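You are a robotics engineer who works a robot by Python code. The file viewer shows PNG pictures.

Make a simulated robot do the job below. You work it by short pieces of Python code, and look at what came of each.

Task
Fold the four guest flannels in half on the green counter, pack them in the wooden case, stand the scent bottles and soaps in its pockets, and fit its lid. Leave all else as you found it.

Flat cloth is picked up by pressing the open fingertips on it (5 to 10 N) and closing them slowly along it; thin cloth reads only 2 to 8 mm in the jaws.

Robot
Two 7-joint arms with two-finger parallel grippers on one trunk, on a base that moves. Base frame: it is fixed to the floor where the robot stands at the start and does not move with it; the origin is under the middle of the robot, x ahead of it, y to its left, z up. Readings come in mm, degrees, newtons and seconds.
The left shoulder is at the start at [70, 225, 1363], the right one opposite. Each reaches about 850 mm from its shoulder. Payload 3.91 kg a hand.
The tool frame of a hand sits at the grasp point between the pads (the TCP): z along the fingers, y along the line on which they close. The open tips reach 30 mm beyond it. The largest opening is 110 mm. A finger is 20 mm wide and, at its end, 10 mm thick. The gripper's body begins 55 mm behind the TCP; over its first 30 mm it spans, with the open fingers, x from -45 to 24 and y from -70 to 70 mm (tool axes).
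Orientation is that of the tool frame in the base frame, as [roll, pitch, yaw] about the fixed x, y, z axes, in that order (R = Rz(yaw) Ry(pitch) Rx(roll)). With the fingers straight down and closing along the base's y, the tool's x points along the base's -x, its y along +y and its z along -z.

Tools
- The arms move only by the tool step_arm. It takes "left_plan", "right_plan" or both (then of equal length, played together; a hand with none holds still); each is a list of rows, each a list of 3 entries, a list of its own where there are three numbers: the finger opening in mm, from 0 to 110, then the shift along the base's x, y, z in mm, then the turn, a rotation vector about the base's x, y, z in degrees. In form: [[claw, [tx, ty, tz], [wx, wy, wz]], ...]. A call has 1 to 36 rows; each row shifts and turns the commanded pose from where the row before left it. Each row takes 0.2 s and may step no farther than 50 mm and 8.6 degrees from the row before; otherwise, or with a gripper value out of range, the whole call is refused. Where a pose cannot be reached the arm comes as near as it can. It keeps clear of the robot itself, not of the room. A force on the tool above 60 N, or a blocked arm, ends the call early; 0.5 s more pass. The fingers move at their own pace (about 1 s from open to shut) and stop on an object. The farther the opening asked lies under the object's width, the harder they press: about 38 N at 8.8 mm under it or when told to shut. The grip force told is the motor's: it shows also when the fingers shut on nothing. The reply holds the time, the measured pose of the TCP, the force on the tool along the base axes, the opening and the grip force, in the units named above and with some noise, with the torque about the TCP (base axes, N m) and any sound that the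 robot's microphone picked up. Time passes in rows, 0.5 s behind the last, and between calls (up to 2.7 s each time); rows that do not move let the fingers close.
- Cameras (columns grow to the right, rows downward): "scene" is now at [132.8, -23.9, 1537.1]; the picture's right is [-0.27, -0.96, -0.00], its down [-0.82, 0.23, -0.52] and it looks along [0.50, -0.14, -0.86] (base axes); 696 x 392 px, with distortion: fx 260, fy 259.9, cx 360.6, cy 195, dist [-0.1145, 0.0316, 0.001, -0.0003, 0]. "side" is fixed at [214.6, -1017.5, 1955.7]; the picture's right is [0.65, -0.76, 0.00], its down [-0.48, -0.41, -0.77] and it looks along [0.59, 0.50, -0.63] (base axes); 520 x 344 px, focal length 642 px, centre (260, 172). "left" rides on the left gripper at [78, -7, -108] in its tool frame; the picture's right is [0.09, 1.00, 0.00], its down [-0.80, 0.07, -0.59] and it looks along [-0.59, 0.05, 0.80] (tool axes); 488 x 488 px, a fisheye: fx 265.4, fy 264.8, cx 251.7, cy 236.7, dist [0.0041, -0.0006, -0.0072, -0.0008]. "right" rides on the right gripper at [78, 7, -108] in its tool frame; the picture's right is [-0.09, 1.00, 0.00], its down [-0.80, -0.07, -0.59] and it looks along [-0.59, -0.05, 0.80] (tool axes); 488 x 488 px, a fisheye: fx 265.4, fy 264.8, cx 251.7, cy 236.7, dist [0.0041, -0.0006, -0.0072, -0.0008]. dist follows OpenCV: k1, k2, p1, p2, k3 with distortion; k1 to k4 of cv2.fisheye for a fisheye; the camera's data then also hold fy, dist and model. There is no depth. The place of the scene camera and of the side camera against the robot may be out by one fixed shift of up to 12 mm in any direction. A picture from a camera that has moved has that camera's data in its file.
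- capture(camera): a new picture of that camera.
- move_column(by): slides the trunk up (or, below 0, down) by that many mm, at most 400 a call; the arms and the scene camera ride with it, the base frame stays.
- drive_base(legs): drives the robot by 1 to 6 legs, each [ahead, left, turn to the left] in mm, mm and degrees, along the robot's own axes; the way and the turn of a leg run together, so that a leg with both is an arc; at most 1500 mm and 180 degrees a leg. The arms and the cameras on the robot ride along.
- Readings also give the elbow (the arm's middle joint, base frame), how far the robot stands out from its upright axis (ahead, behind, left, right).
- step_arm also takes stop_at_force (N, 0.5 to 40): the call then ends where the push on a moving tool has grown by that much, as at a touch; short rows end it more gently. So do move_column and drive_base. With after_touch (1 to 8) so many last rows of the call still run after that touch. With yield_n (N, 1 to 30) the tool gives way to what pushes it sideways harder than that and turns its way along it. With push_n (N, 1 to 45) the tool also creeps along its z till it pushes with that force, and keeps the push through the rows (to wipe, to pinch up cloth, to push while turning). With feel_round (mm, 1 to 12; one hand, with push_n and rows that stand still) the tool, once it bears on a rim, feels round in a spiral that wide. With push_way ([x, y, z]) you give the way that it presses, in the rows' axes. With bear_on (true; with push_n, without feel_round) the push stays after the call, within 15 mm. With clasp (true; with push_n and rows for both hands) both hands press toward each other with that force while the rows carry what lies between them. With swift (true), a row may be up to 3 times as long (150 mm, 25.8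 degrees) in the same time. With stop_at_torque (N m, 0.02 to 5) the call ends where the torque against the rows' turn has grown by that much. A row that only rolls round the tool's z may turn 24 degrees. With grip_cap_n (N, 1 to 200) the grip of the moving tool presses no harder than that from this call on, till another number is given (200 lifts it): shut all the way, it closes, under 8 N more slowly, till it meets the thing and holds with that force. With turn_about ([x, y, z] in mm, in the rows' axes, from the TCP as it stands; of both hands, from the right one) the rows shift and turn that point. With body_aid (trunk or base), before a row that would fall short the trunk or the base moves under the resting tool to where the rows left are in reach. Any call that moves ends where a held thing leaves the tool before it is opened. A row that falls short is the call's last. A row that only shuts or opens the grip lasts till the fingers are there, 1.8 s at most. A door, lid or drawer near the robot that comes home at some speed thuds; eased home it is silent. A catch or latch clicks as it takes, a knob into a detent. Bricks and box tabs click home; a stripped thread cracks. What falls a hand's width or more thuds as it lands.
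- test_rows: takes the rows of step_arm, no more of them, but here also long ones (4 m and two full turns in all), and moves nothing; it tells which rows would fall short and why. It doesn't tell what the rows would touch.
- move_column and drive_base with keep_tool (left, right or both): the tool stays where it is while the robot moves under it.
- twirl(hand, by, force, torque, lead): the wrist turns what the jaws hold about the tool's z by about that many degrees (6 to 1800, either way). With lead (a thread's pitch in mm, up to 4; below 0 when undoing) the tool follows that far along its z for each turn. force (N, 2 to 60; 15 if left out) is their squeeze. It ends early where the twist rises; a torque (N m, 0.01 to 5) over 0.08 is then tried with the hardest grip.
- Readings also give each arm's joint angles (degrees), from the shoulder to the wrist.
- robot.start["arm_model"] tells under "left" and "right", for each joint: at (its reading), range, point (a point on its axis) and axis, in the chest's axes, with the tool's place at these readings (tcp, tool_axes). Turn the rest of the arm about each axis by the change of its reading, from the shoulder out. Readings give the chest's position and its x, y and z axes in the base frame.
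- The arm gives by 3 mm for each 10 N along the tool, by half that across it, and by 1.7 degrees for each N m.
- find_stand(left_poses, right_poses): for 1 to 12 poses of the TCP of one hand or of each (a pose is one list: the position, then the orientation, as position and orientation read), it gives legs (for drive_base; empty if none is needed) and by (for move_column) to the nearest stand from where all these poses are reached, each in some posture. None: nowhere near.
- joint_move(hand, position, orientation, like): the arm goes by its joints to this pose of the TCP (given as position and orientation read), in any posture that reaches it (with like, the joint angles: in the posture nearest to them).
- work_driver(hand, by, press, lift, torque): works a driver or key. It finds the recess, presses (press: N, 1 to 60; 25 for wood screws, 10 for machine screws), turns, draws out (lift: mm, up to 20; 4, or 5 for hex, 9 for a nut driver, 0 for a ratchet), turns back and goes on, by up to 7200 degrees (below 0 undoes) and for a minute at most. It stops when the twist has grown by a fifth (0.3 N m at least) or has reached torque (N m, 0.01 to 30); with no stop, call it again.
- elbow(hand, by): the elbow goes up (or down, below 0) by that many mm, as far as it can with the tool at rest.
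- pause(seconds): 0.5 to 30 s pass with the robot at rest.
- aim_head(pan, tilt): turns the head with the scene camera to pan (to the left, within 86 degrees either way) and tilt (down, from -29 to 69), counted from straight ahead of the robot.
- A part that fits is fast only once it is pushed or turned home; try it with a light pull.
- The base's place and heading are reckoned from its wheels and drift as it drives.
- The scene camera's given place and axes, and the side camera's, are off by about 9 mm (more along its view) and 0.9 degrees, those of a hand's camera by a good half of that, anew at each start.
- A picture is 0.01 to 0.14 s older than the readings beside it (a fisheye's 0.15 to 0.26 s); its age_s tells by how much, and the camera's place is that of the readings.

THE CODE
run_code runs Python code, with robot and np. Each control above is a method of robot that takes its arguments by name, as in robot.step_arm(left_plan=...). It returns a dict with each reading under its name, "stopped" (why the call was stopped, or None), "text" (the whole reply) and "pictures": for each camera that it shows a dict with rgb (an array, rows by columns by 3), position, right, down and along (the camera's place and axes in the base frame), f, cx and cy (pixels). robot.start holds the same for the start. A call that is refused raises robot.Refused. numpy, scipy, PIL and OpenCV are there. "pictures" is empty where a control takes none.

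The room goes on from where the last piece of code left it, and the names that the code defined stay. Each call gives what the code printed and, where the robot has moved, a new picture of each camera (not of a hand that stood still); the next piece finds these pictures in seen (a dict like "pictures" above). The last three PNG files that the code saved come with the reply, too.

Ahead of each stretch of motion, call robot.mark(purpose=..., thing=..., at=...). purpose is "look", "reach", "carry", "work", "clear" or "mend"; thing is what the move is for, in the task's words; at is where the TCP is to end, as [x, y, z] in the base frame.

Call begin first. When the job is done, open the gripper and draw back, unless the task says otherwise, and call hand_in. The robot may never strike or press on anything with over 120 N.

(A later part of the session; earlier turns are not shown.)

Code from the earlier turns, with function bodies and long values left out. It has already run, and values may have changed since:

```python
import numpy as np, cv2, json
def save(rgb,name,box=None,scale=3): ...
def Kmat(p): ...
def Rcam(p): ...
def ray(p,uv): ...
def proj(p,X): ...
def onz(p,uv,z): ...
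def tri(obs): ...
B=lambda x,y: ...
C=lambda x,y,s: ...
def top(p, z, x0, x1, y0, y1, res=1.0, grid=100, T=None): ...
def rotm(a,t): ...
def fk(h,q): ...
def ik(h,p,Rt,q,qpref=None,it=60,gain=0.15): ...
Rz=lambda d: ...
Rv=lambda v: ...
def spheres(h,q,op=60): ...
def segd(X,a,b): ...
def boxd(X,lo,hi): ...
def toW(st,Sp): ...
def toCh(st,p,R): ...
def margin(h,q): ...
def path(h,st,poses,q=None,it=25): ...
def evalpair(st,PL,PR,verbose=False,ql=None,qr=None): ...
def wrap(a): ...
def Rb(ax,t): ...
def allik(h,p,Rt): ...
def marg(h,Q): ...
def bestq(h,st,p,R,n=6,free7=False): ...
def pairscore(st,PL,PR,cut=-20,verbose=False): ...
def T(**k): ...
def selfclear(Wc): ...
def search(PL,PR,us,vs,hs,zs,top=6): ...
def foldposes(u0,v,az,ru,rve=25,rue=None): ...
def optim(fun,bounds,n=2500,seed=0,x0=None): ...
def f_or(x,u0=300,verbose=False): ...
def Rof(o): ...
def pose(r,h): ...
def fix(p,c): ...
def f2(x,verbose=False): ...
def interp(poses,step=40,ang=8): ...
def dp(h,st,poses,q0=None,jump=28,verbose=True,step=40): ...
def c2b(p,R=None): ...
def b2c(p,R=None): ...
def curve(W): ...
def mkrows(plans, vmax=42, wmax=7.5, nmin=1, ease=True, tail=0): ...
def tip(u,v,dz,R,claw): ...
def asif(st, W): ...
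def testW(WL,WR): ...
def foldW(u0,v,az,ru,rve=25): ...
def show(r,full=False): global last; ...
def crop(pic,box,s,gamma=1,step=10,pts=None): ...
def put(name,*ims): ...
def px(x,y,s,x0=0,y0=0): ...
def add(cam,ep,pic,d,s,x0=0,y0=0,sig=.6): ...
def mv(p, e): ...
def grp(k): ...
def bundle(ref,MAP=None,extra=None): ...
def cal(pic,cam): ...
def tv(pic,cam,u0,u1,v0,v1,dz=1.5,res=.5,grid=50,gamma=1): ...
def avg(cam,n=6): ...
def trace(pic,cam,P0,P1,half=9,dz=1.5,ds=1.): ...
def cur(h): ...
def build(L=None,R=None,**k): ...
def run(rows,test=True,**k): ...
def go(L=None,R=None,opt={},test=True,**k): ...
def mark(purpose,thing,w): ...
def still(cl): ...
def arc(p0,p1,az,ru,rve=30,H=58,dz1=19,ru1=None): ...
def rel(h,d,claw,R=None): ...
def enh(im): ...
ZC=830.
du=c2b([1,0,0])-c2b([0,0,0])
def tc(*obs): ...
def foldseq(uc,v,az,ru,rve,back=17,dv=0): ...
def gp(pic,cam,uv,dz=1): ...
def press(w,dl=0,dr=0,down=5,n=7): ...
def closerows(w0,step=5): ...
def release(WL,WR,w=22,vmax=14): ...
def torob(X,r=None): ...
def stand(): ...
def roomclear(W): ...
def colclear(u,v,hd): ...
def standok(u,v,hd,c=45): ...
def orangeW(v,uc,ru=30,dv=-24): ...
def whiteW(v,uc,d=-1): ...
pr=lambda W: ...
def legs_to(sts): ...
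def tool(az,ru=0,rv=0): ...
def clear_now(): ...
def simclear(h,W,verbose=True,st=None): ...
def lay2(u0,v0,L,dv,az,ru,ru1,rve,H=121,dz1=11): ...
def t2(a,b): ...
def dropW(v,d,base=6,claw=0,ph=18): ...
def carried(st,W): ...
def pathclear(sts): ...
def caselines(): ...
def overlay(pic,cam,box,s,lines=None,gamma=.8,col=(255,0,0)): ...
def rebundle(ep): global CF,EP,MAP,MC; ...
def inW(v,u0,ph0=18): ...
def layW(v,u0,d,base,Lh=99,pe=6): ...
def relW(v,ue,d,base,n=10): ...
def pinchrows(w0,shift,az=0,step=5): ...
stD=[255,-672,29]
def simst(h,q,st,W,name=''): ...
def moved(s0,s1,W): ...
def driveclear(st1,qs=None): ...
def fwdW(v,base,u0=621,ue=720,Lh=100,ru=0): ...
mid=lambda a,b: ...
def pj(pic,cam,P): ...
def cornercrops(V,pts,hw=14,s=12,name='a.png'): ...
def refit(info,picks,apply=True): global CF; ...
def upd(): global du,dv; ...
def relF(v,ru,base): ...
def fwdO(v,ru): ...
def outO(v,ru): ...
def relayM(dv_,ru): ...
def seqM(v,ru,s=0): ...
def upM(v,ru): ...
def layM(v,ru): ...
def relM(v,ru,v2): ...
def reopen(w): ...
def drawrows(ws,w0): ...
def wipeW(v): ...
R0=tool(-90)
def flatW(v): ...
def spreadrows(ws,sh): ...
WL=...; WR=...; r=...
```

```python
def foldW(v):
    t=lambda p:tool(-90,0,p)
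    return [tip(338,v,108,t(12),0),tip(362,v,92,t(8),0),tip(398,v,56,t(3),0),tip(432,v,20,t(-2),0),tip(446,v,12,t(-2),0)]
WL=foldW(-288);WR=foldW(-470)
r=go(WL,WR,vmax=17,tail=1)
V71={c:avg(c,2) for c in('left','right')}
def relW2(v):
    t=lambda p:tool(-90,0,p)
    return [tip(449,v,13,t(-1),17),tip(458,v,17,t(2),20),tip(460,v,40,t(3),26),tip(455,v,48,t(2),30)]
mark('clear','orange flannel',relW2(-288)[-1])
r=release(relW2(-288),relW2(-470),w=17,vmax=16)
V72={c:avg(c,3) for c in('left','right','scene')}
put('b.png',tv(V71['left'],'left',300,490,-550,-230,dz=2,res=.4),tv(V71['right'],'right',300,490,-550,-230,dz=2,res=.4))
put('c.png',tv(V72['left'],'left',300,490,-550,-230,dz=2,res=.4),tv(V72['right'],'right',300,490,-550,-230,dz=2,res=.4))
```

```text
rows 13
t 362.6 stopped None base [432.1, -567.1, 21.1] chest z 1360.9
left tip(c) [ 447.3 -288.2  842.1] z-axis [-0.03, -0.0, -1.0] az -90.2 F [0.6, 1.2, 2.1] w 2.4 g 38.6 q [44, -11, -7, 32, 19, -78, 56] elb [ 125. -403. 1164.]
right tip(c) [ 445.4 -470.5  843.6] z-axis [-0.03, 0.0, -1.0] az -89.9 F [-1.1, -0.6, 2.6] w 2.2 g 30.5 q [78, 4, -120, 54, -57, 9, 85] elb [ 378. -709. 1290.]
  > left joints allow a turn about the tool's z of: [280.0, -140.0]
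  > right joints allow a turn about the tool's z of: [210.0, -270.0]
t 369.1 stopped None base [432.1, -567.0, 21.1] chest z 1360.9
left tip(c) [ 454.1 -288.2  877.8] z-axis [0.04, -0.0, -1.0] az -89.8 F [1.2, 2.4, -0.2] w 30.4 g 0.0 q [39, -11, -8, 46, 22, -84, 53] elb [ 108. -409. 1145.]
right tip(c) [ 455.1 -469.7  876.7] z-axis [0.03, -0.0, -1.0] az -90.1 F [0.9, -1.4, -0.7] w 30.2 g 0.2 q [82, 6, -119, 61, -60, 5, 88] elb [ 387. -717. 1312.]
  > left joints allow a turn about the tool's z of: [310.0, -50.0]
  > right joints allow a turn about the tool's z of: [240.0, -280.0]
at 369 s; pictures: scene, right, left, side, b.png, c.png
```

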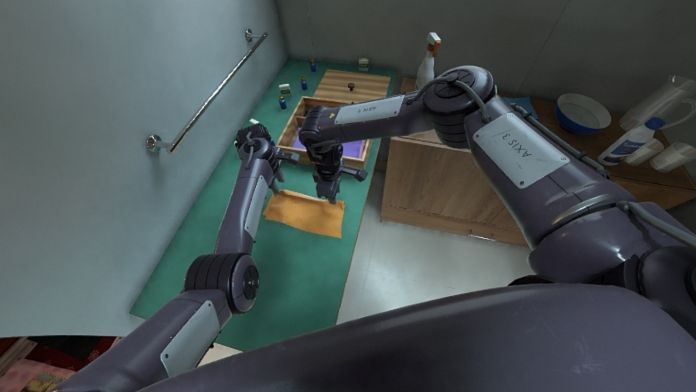

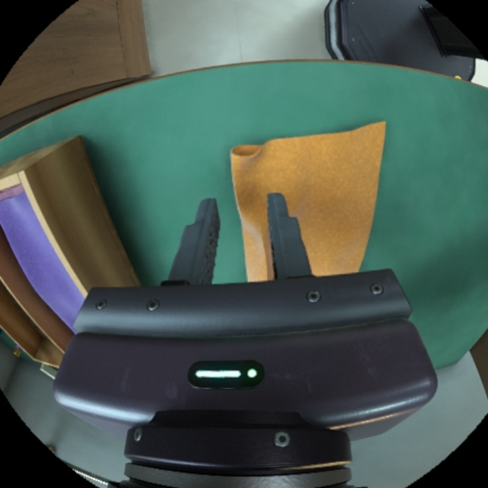

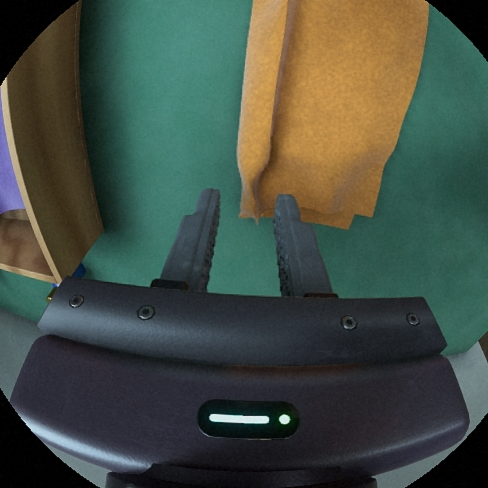

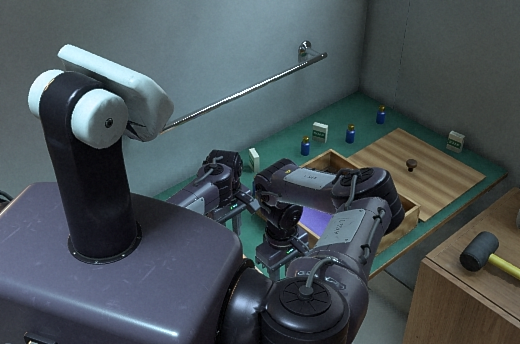

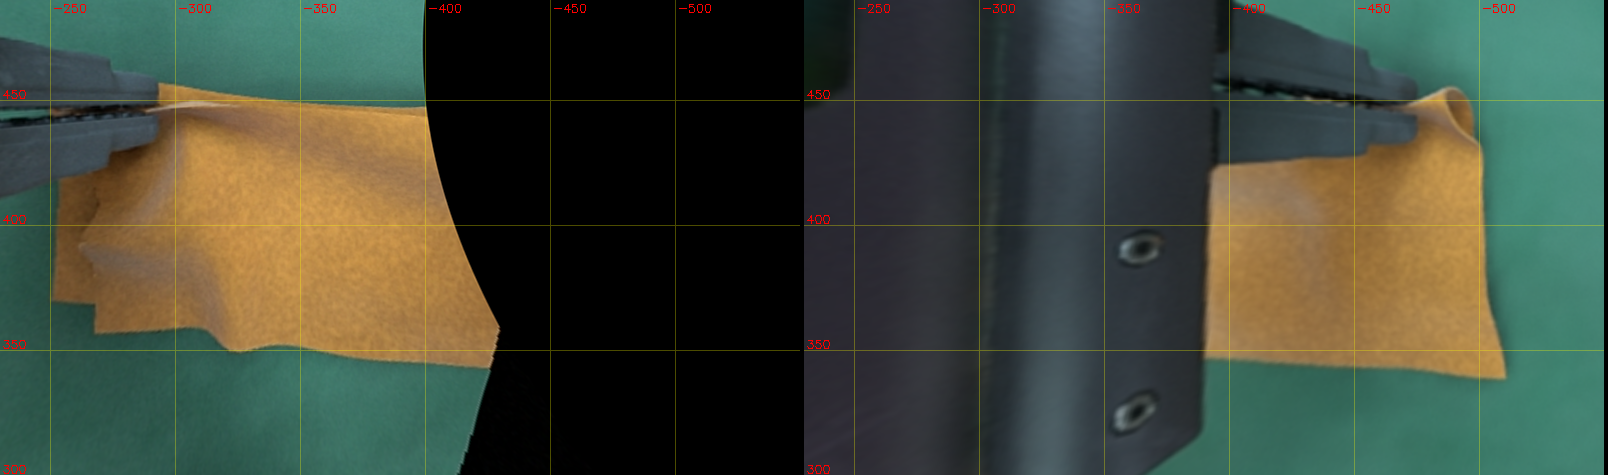

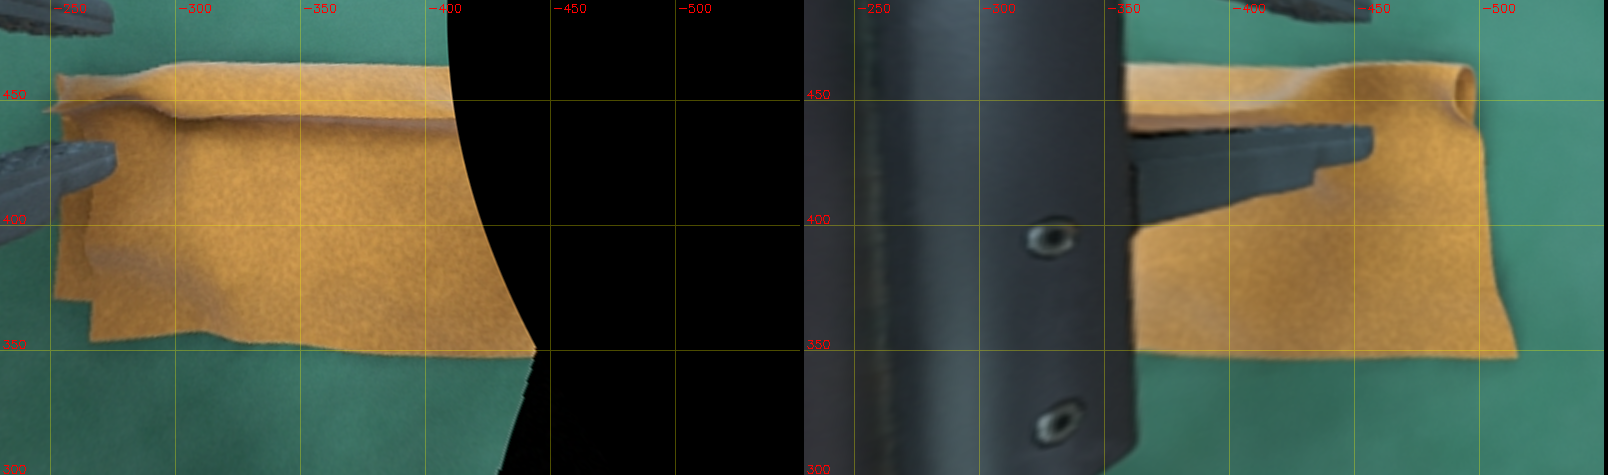

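```python
A={c:avg(c,8) for c in('left','right','scene')}
put('a.png',crop(A['left'],(225,130,295,235),8,1.2),crop(A['right'],(220,135,290,240),8,1.2))
put('b.png',crop(A['scene'],(262,178,352,228),14,1.1))
```

```text
at 369 s; pictures: a.png, b.png
```

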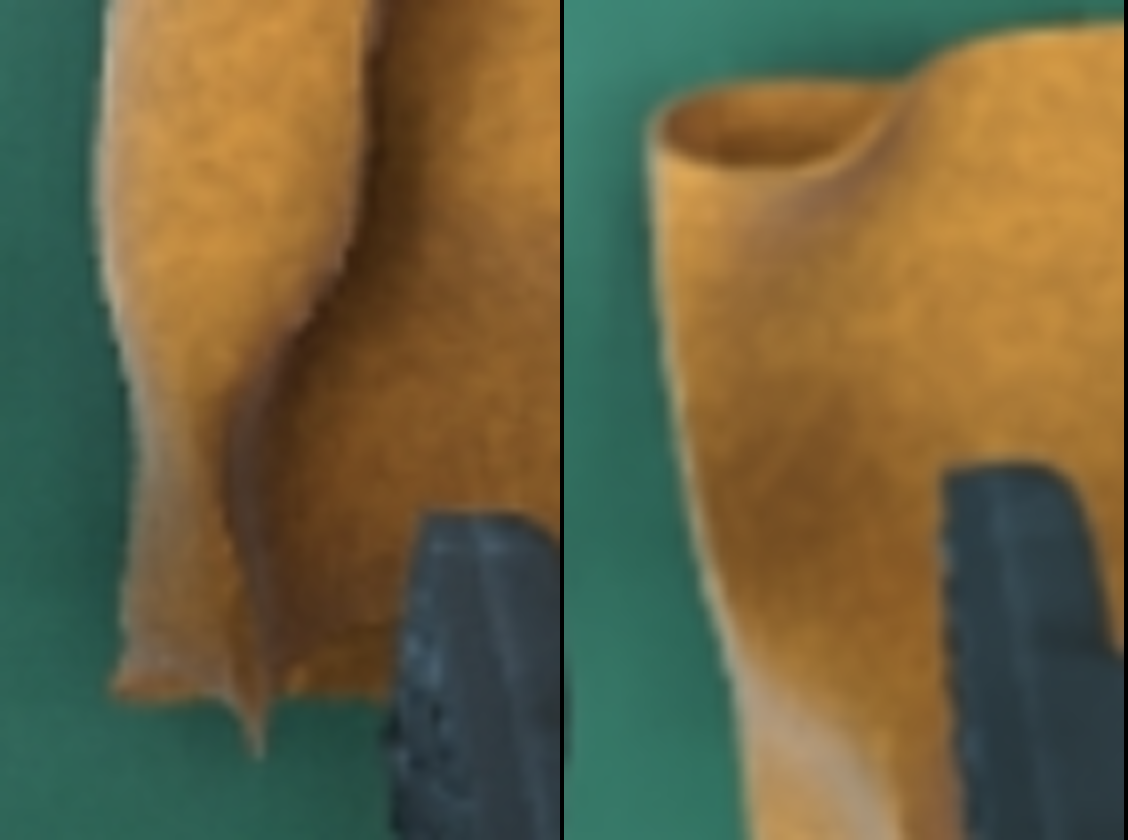

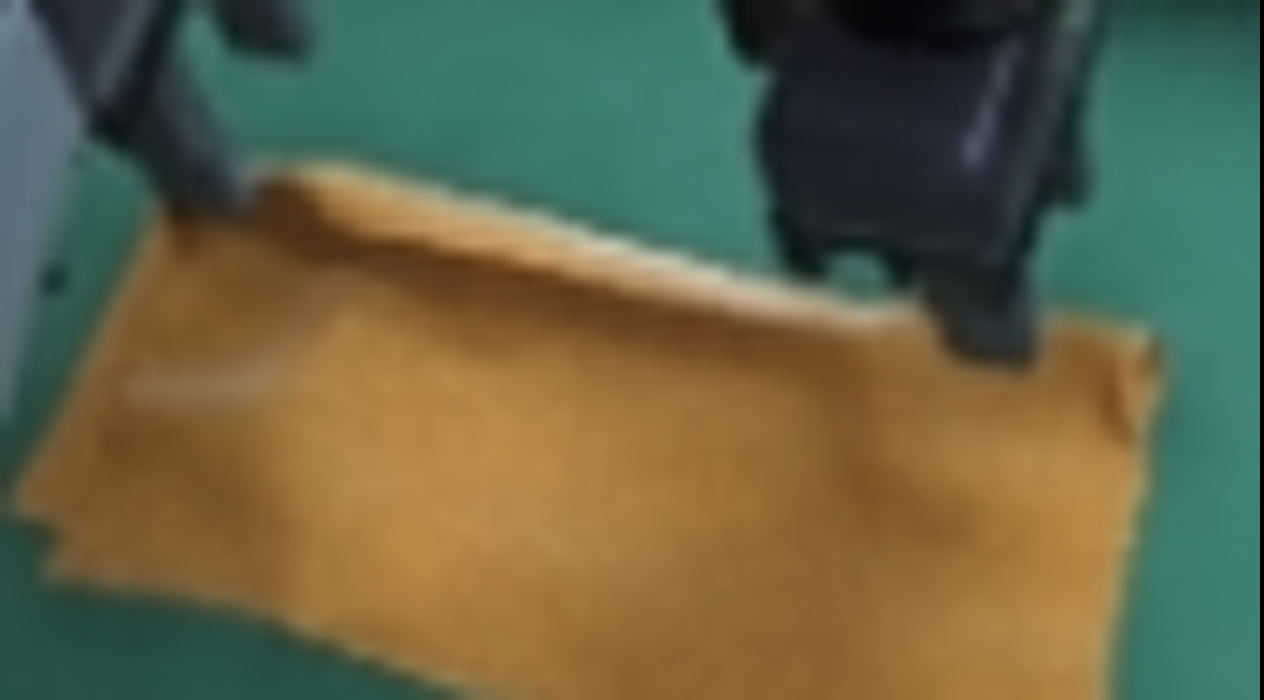

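```python
Rm=tool(-90,0,-2)
WL=[tip(450,-288,30,Rm,25),tip(450,-288,7,Rm,25)]
WR=[tip(453,-470,30,Rm,27),tip(453,-470,7,Rm,27)]
mark('reach','orange flannel',tip(457,-288,2,Rm,0))
r=go(WL,WR,vmax=16)
if r:
    f=lambda w:[[w,[0,0,-1.8],[0,0,0]],[w,[0,0,-1.2],[0,0,0]]]+still([w]*3)
    r=run(dict(left_plan=f(25),right_plan=f(27)),test=False,push_n=5,push_way=[0,0,-1])
    V73={c:avg(c,2) for c in('left','right')}
    g=lambda ws,s:[[w,(du*s/8).round(3).tolist(),[0,0,0]] for w in np.repeat(ws,2).tolist()]+still([0,0])
    r=run(dict(left_plan=g([20,15,10,0],8),right_plan=g([21,15,10,0],-1)),test=False,push_n=5,push_way=[0,0,-1])
    V74={c:avg(c,3) for c in('left','right','scene')}
    put('b.png',tv(V73['left'],'left',310,490,-550,-230,dz=2,res=.4),tv(V73['right'],'right',310,490,-550,-230,dz=2,res=.4))
    put('c.png',tv(V74['left'],'left',310,490,-550,-230,dz=2,res=.4),tv(V74['right'],'right',310,490,-550,-230,dz=2,res=.4))
```

```text
rows 3
t 370.8 stopped None base [432.1, -567.0, 21.1] chest z 1360.9
left tip(c) [ 450.  -287.5  836.7] z-axis [-0.04, 0.0, -1.0] az -90.2 F [1.1, 2.1, -0.3] w 25.4 g 0.3 q [47, -12, -6, 27, 18, -76, 56] elb [ 133. -400. 1175.]
right tip(c) [ 453.3 -469.4  836.8] z-axis [-0.04, 0.0, -1.0] az -90.2 F [0.3, -2.0, -0.1] w 27.2 g 0.0 q [77, 3, -120, 50, -58, 10, 82] elb [ 374. -705. 1282.]
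  > left joints allow a turn about the tool's z of: [280.0, -130.0]
  > right joints allow a turn about the tool's z of: [210.0, -270.0]
t 371.9 stopped None base [432.1, -567.0, 21.1] chest z 1361.0
left tip(c) [ 450.5 -287.8  832.1] z-axis [-0.04, 0.0, -1.0] az -90.2 F [-0.1, 2.9, 4.9] w 25.4 g 0.0 q [48, -12, -5, 23, 16, -74, 58] elb [ 138. -397. 1182.]
right tip(c) [ 453.9 -469.8  831.7] z-axis [-0.04, 0.0, -1.0] az -90.2 F [-0.2, -0.3, 6.1] w 27.4 g 0.1 q [76, 2, -120, 48, -57, 11, 82] elb [ 370. -702. 1277.]
  > left joints allow a turn about the tool's z of: [270.0, -120.0]
  > right joints allow a turn about the tool's z of: [210.0, -270.0]
t 374.1 stopped None base [432.1, -567.0, 21.1] chest z 1360.9
left tip(c) [ 458.3 -287.1  832.4] z-axis [-0.04, 0.0, -1.0] az -90.0 F [-1.7, 2.7, 3.7] w 3.7 g 9.1 q [56, -12, -5, 10, 11, -69, 64] elb [ 157. -387. 1213.]
right tip(c) [ 453.4 -469.3  832.3] z-axis [-0.03, 0.01, -1.0] az -89.9 F [-0.6, -0.2, 5.8] w 2.8 g 5.7 q [76, 2, -120, 49, -57, 10, 82] elb [ 371. -703. 1278.]
  > left joints allow a turn about the tool's z of: [260.0, -110.0]
  > right joints allow a turn about the tool's z of: [210.0, -270.0]
at 374 s; pictures: scene, right, left, side, b.png, c.png
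```

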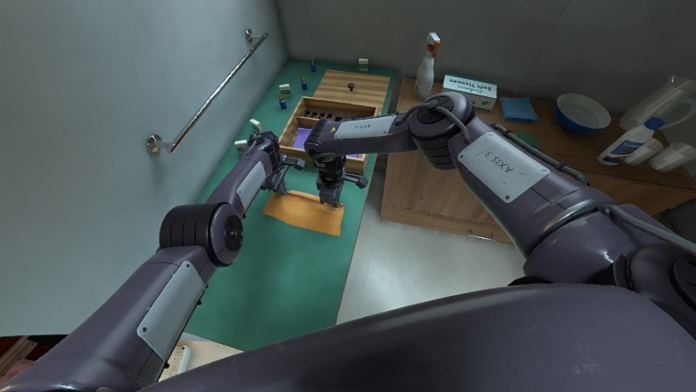

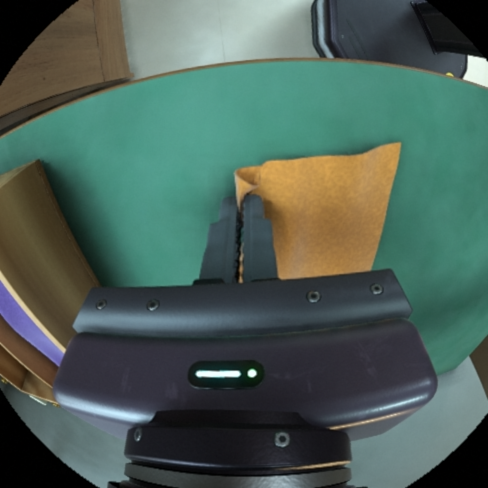

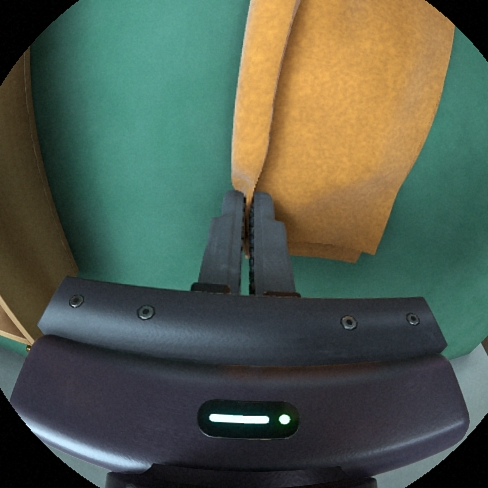

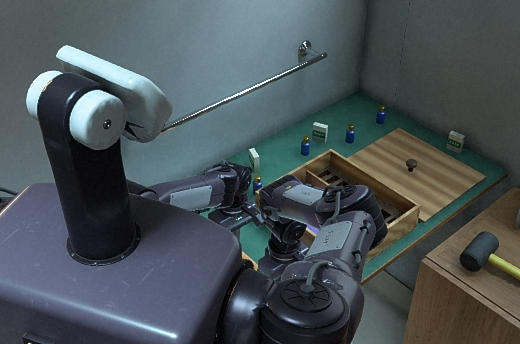

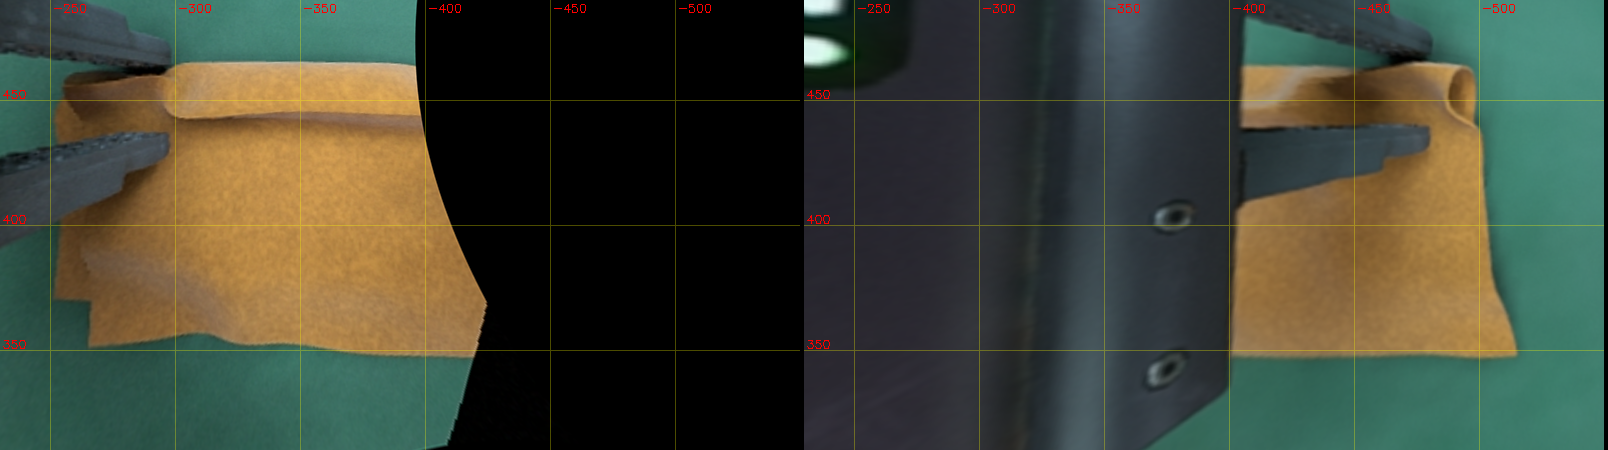

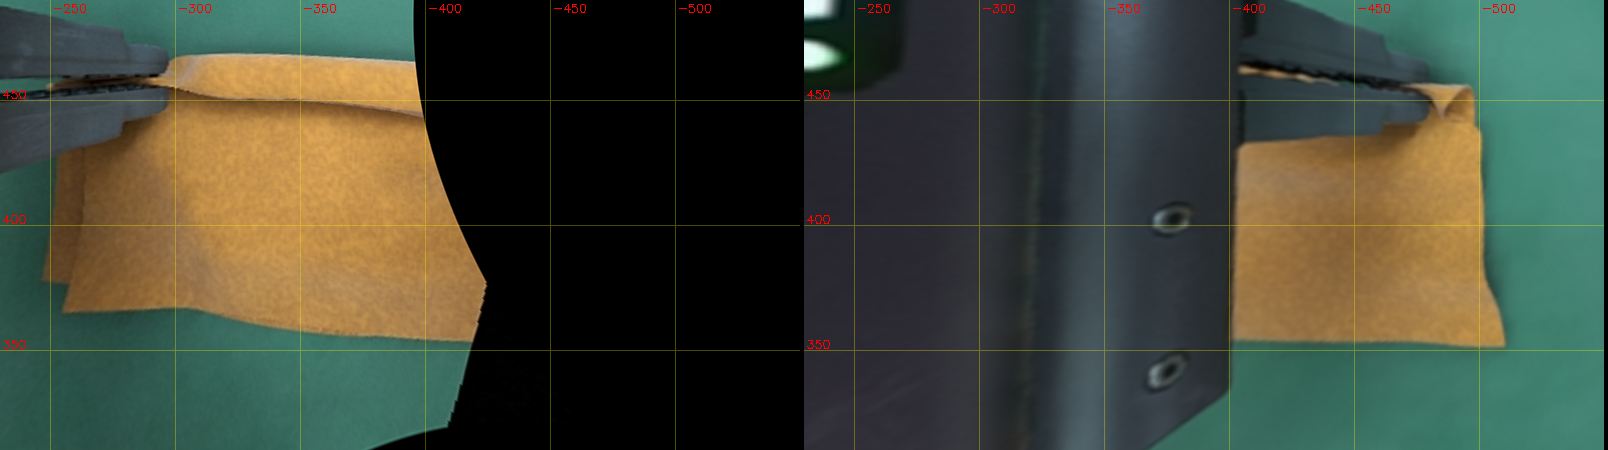

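```python
cL=carried(stD,[tip(598,-287,190,tool(-90,0,18),0)]);cR=carried(stD,[tip(598,-469,190,tool(-90,0,18),0)])
WL=[tip(455,-287,14,Rm,0),tip(425,-288,65,tool(-90,0,4),0),tip(385,-290,130,tool(-90,0,12),0)]+cL
WR=[tip(452,-469.3,14,Rm,0),tip(423,-470,65,tool(-90,0,4),0),tip(385,-472,130,tool(-90,0,12),0)]+cR
simclear('left',WL);simclear('right',WR)
robot.mark(purpose='carry',thing='orange flannel',at=c2b([598,-378,ZC+218]).round().tolist())
r=go(WL,WR,vmax=26,tail=1)
if r and max(r['left_gripper_width'],r['right_gripper_width'])<5 and min(r['left_gripper_width'],r['right_gripper_width'])>1.5:
    print(driveclear(stD),pathclear([stD]))
    r=robot.drive_base(legs=legs_to([stD]));show(r);print(stand())
    _=avg('left',6)
    V75={c:avg(c,4) for c in('left','right','scene')}
    info=cornercrops(V75,[('left',(859,-225.8,73.4)),('right',(589.2,-530.8,73.4)),('right',(857.3,-530,73.4)),('right',(859,-225.8,73.4))])
    put('b.png',crop(V75['left'],(130,0,400,250),3,.9),crop(V75['right'],(130,40,400,290),3,.9))
```

```text
left wall,rail,back,counter [237. 166. 702.  81.] err 13.0 q [   7.    5.  -14.  115.   39. -107.   39.]
right wall,rail,back,counter [417. 348. 704.  84.] err 0.0 q [  99.    0. -110.  104.  -81.   -9.  133.]
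rows 13
t 377.8 stopped None base [432.1, -567.0, 21.1] chest z 1361.4
left tip(c) [ 298.  -303.2 1018.9] z-axis [0.31, 0.0, -0.95] az -90.2 F [0.7, 2.8, 0.3] w 3.4 g 7.4 q [4, 1, -11, 117, 29, -105, 45] elb [ -60. -430. 1064.]
right tip(c) [ 295.6 -484.8 1017.6] z-axis [0.3, -0.01, -0.95] az -90.7 F [0.5, 0.8, -0.3] w 2.6 g 5.0 q [107, -3, -116, 107, -73, -4, 137] elb [ 358. -681. 1440.]
  > left joints allow a turn about the tool's z of: [20.0, -150.0]
  > right joints allow a turn about the tool's z of: [40.0, -160.0]
{'left': array([243., 174., 602., 179.]), 'right': array([421., 354., 524., 252.])} 69
t 380.9 stopped None base [730.3, -590.6, 22.1] chest z 1361.4
left tip(c) [ 595.8 -282.8 1019. ] z-axis [0.31, 0.0, -0.95] az -89.6 F [-0.2, 1.0, -0.4] w 3.4 g 8.3 q [4, 1, -11, 117, 29, -105, 45] elb [ 239. -414. 1064.]
right tip(c) [ 595.2 -464.8 1017.5] z-axis [0.3, -0.0, -0.95] az -90.1 F [0.2, 0.8, -0.7] w 2.6 g 5.0 q [107, -3, -116, 107, -73, -4, 137] elb [ 659. -659. 1440.]
[np.float64(251.3059355997053), np.float64(-669.2291746513062), np.float64(29.631324004091265), 1361.4]
at 382 s; pictures: scene, right, left, side, a.png, b.png
```

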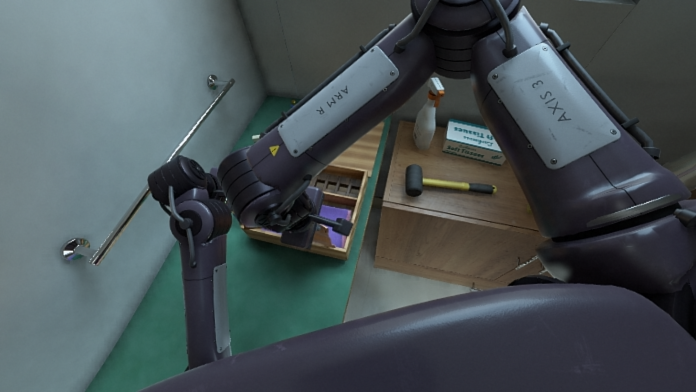

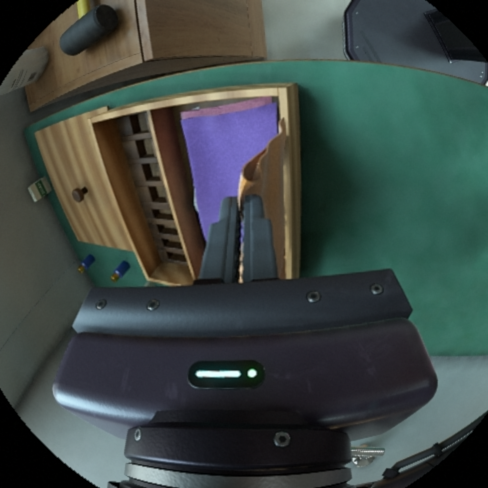

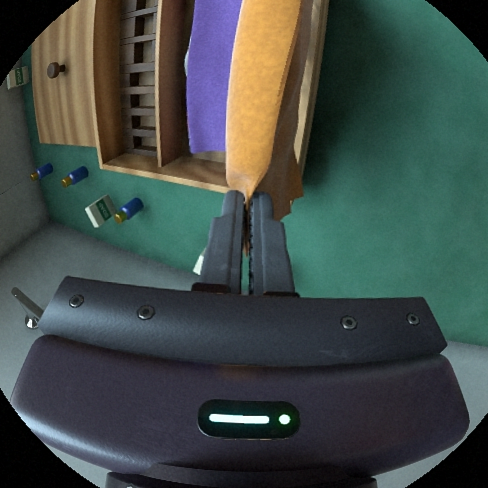

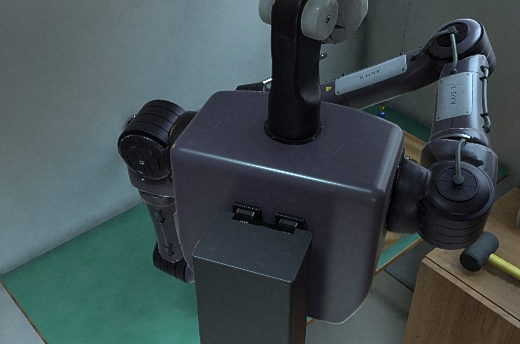

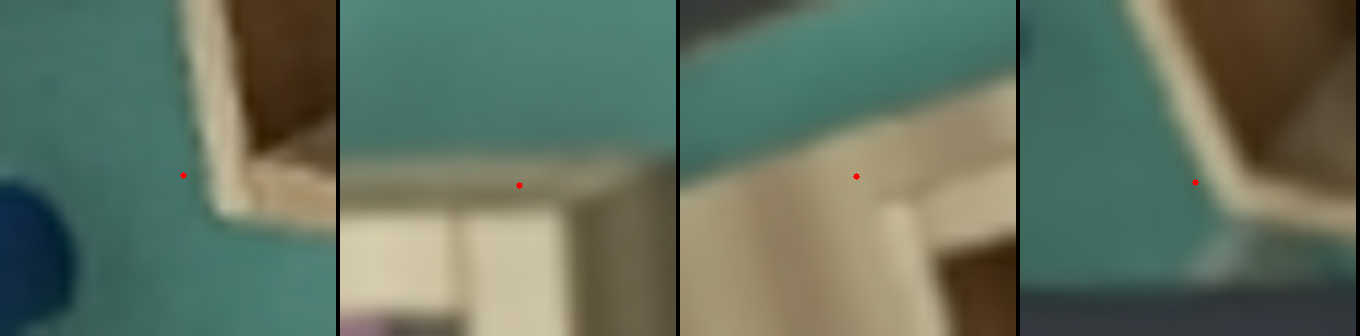

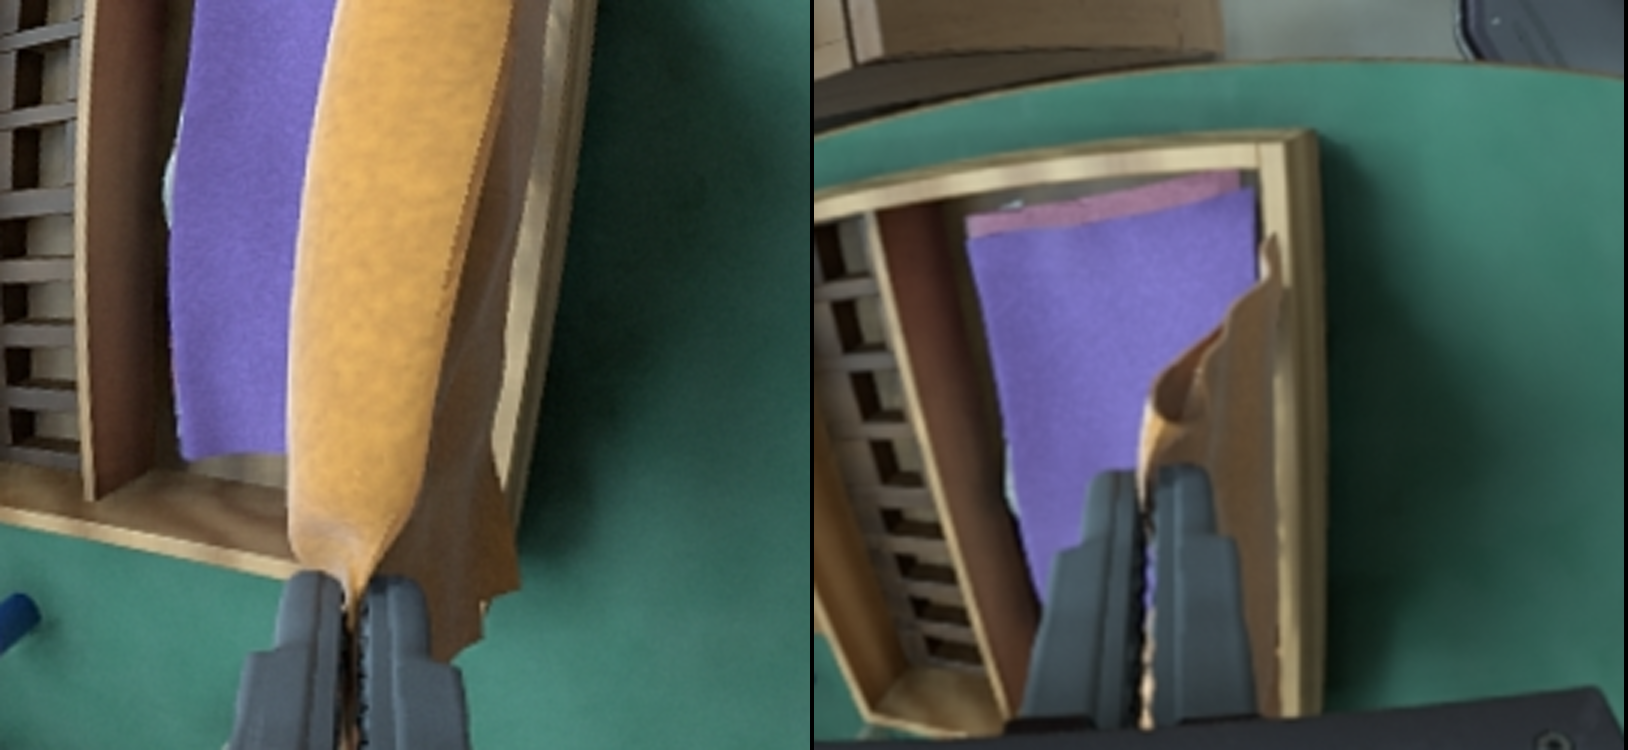

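```python
refit(info,[(216,217),(563,203),(876,208),(1226,211)]);upd()
def fwdO(v,ue):
    t=lambda p:tool(-90,0,p)
    return [tip(616,v,183,t(18),0),tip(626,v,158,t(14),0),tip(618,v,130,t(11),0),tip(620,v,114,t(8),0),tip(642,v,97,t(5),0),tip(673,v,68,t(0),0),tip(ue-13,v,42,t(-6),0),tip(ue,v,32,t(-8),0)]
WL=fwdO(-286,713);WR=fwdO(-468,718)
simclear('left',WL);simclear('right',WR)
mark('carry','orange flannel',WL[-1])
r=go(WL,WR,vmax=17,tail=1)
V76={c:avg(c,4) for c in('left','right','scene')}
put('b.png',crop(V76['scene'],(250,180,360,260),10,.8))
put('c.png',tv(V76['left'],'left',590,770,-530,-230,dz=19,res=.35,gamma=.8),tv(V76['right'],'right',590,770,-530,-230,dz=19,res=.35,gamma=.8))
```

```text
shift [-7.8 -2.1  0.5] res [ 0.2 -0.4 -0.3  0.4  0.3 -0.3  0.4 -0.3  0.7]
{'o': array([561.1, 103.6,   0. ]), 'a': np.float64(-7.047283434752634)} [ 253.1 -668.2   29.1 1361.4]
left wall,rail,back,counter [235. 165. 434. 107.] err 0.0 q [ 41. -10. -14.  39.  22. -89.  56.]
right wall,rail,back,counter [412. 346. 429. 107.] err 0.0 q [  83.    6. -125.   61.  -55.   18.   90.]
rows 17
t 386.1 stopped None base [730.3, -590.7, 22.1] chest z 1361.7
left tip(c) [ 712.9 -285.2  861.5] z-axis [-0.14, -0.0, -0.99] az -90.0 F [0.2, 2.1, 1.0] w 3.2 g 8.1 q [37, -9, -15, 46, 23, -92, 55] elb [ 402. -388. 1138.]
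right tip(c) [ 718.6 -468.9  861.6] z-axis [-0.14, 0.0, -0.99] az -90.1 F [0.1, -1.4, 0.4] w 2.6 g 5.2 q [84, 7, -126, 65, -53, 17, 92] elb [ 694. -704. 1320.]
  > left joints allow a turn about the tool's z of: [310.0, -70.0]
  > right joints allow a turn about the tool's z of: [100.0, -280.0]
at 386 s; pictures: scene, right, left, side, b.png, c.png
```

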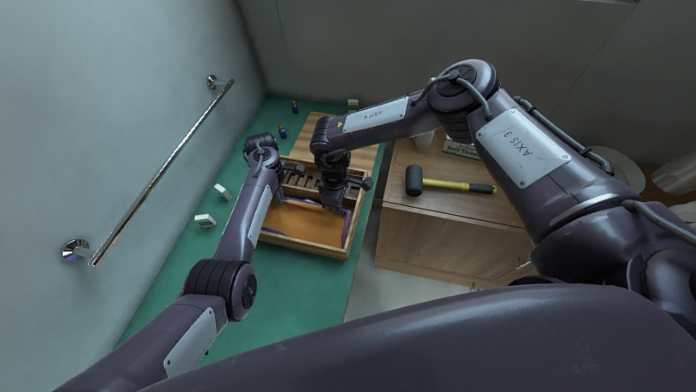

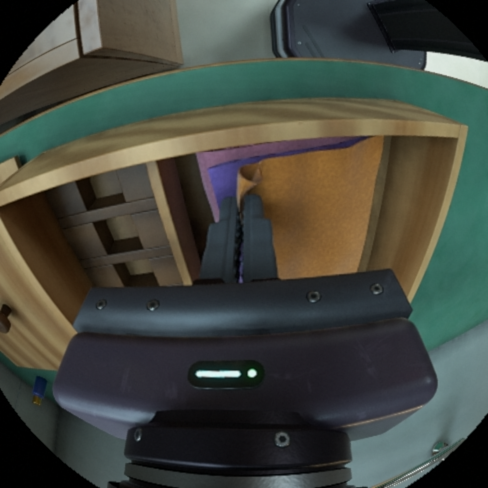

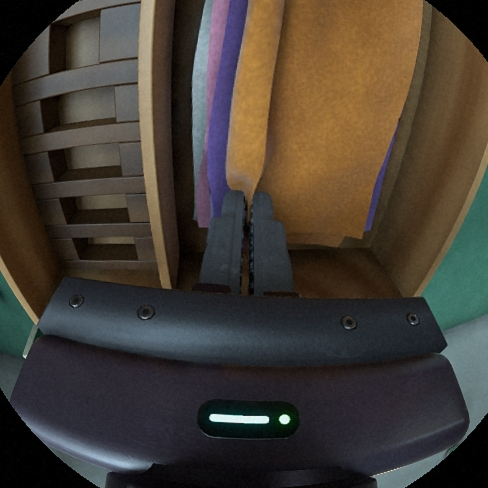

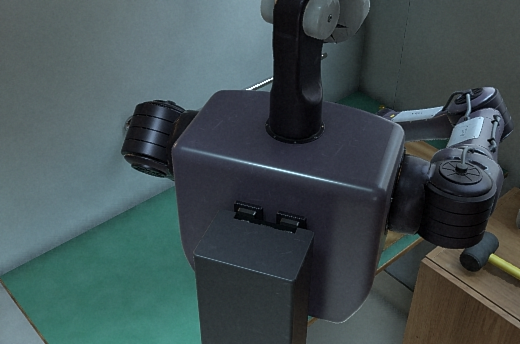

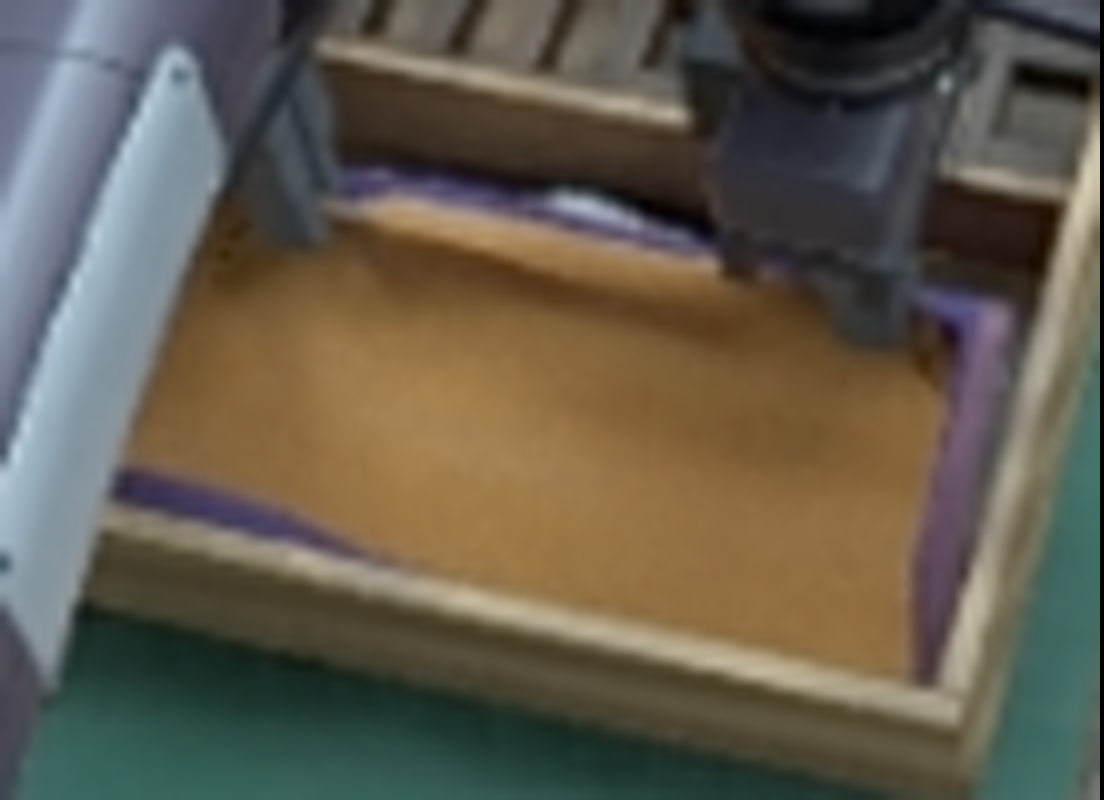

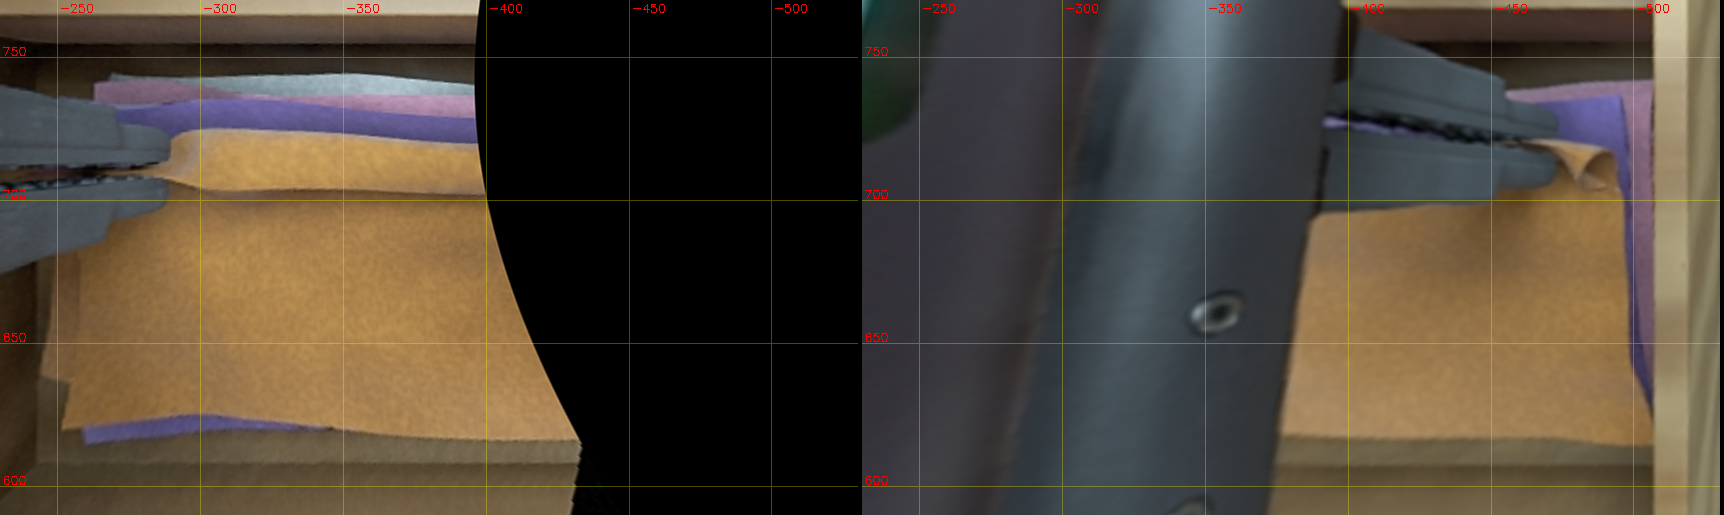

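```python
def relO(v,u0):
    t=lambda p:tool(-90,0,p)
    return [tip(u0+3,v,33,t(-7),17),tip(733,v,37,t(-3),17),tip(735,v,42,t(0),17),tip(735,v,62,t(2),17),tip(728,v,104,t(6),26)]
WL=relO(-285.5,713);WR=relO(-468.5,718)
simclear('left',WL);simclear('right',WR)
mark('clear','orange flannel',WL[-1])
r=release(WL,WR,w=17,vmax=17)
V77={c:avg(c,6) for c in('left','right','scene')}
put('b.png',crop(V77['scene'],(250,180,360,260),10,.8))
put('c.png',tv(V77['left'],'left',590,770,-530,-230,dz=21,res=.35,gamma=.8),tv(V77['right'],'right',590,770,-530,-230,dz=21,res=.35,gamma=.8))
```

```text
left wall,rail,back,counter [235. 164. 423. 106.] err 0.0 q [ 31.  -8. -14.  67.  25. -93.  52.]
right wall,rail,back,counter [418. 347. 423. 106.] err 0.0 q [  92.   11. -120.   79.  -62.    1.   99.]
t 389.2 stopped None base [730.3, -590.7, 22.1] chest z 1365.0
left tip(c) [ 727.7 -285.7  934.8] z-axis [0.1, 0.0, -0.99] az -90.1 F [1.0, 1.4, -1.1] w 26.2 g 0.1 q [28, -7, -15, 71, 26, -95, 52] elb [ 365. -397. 1113.]
right tip(c) [ 727.6 -467.5  934.5] z-axis [0.1, 0.0, -0.99] az -89.9 F [-0.1, -1.4, -0.6] w 25.6 g 0.0 q [94, 10, -123, 83, -59, 2, 103] elb [ 703. -717. 1376.]
  > left joints allow a turn about the tool's z of: [60.0, -110.0]
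  > right joints allow a turn about the tool's z of: [80.0, -290.0]
at 389 s; pictures: scene, right, left, side, b.png, c.png
```

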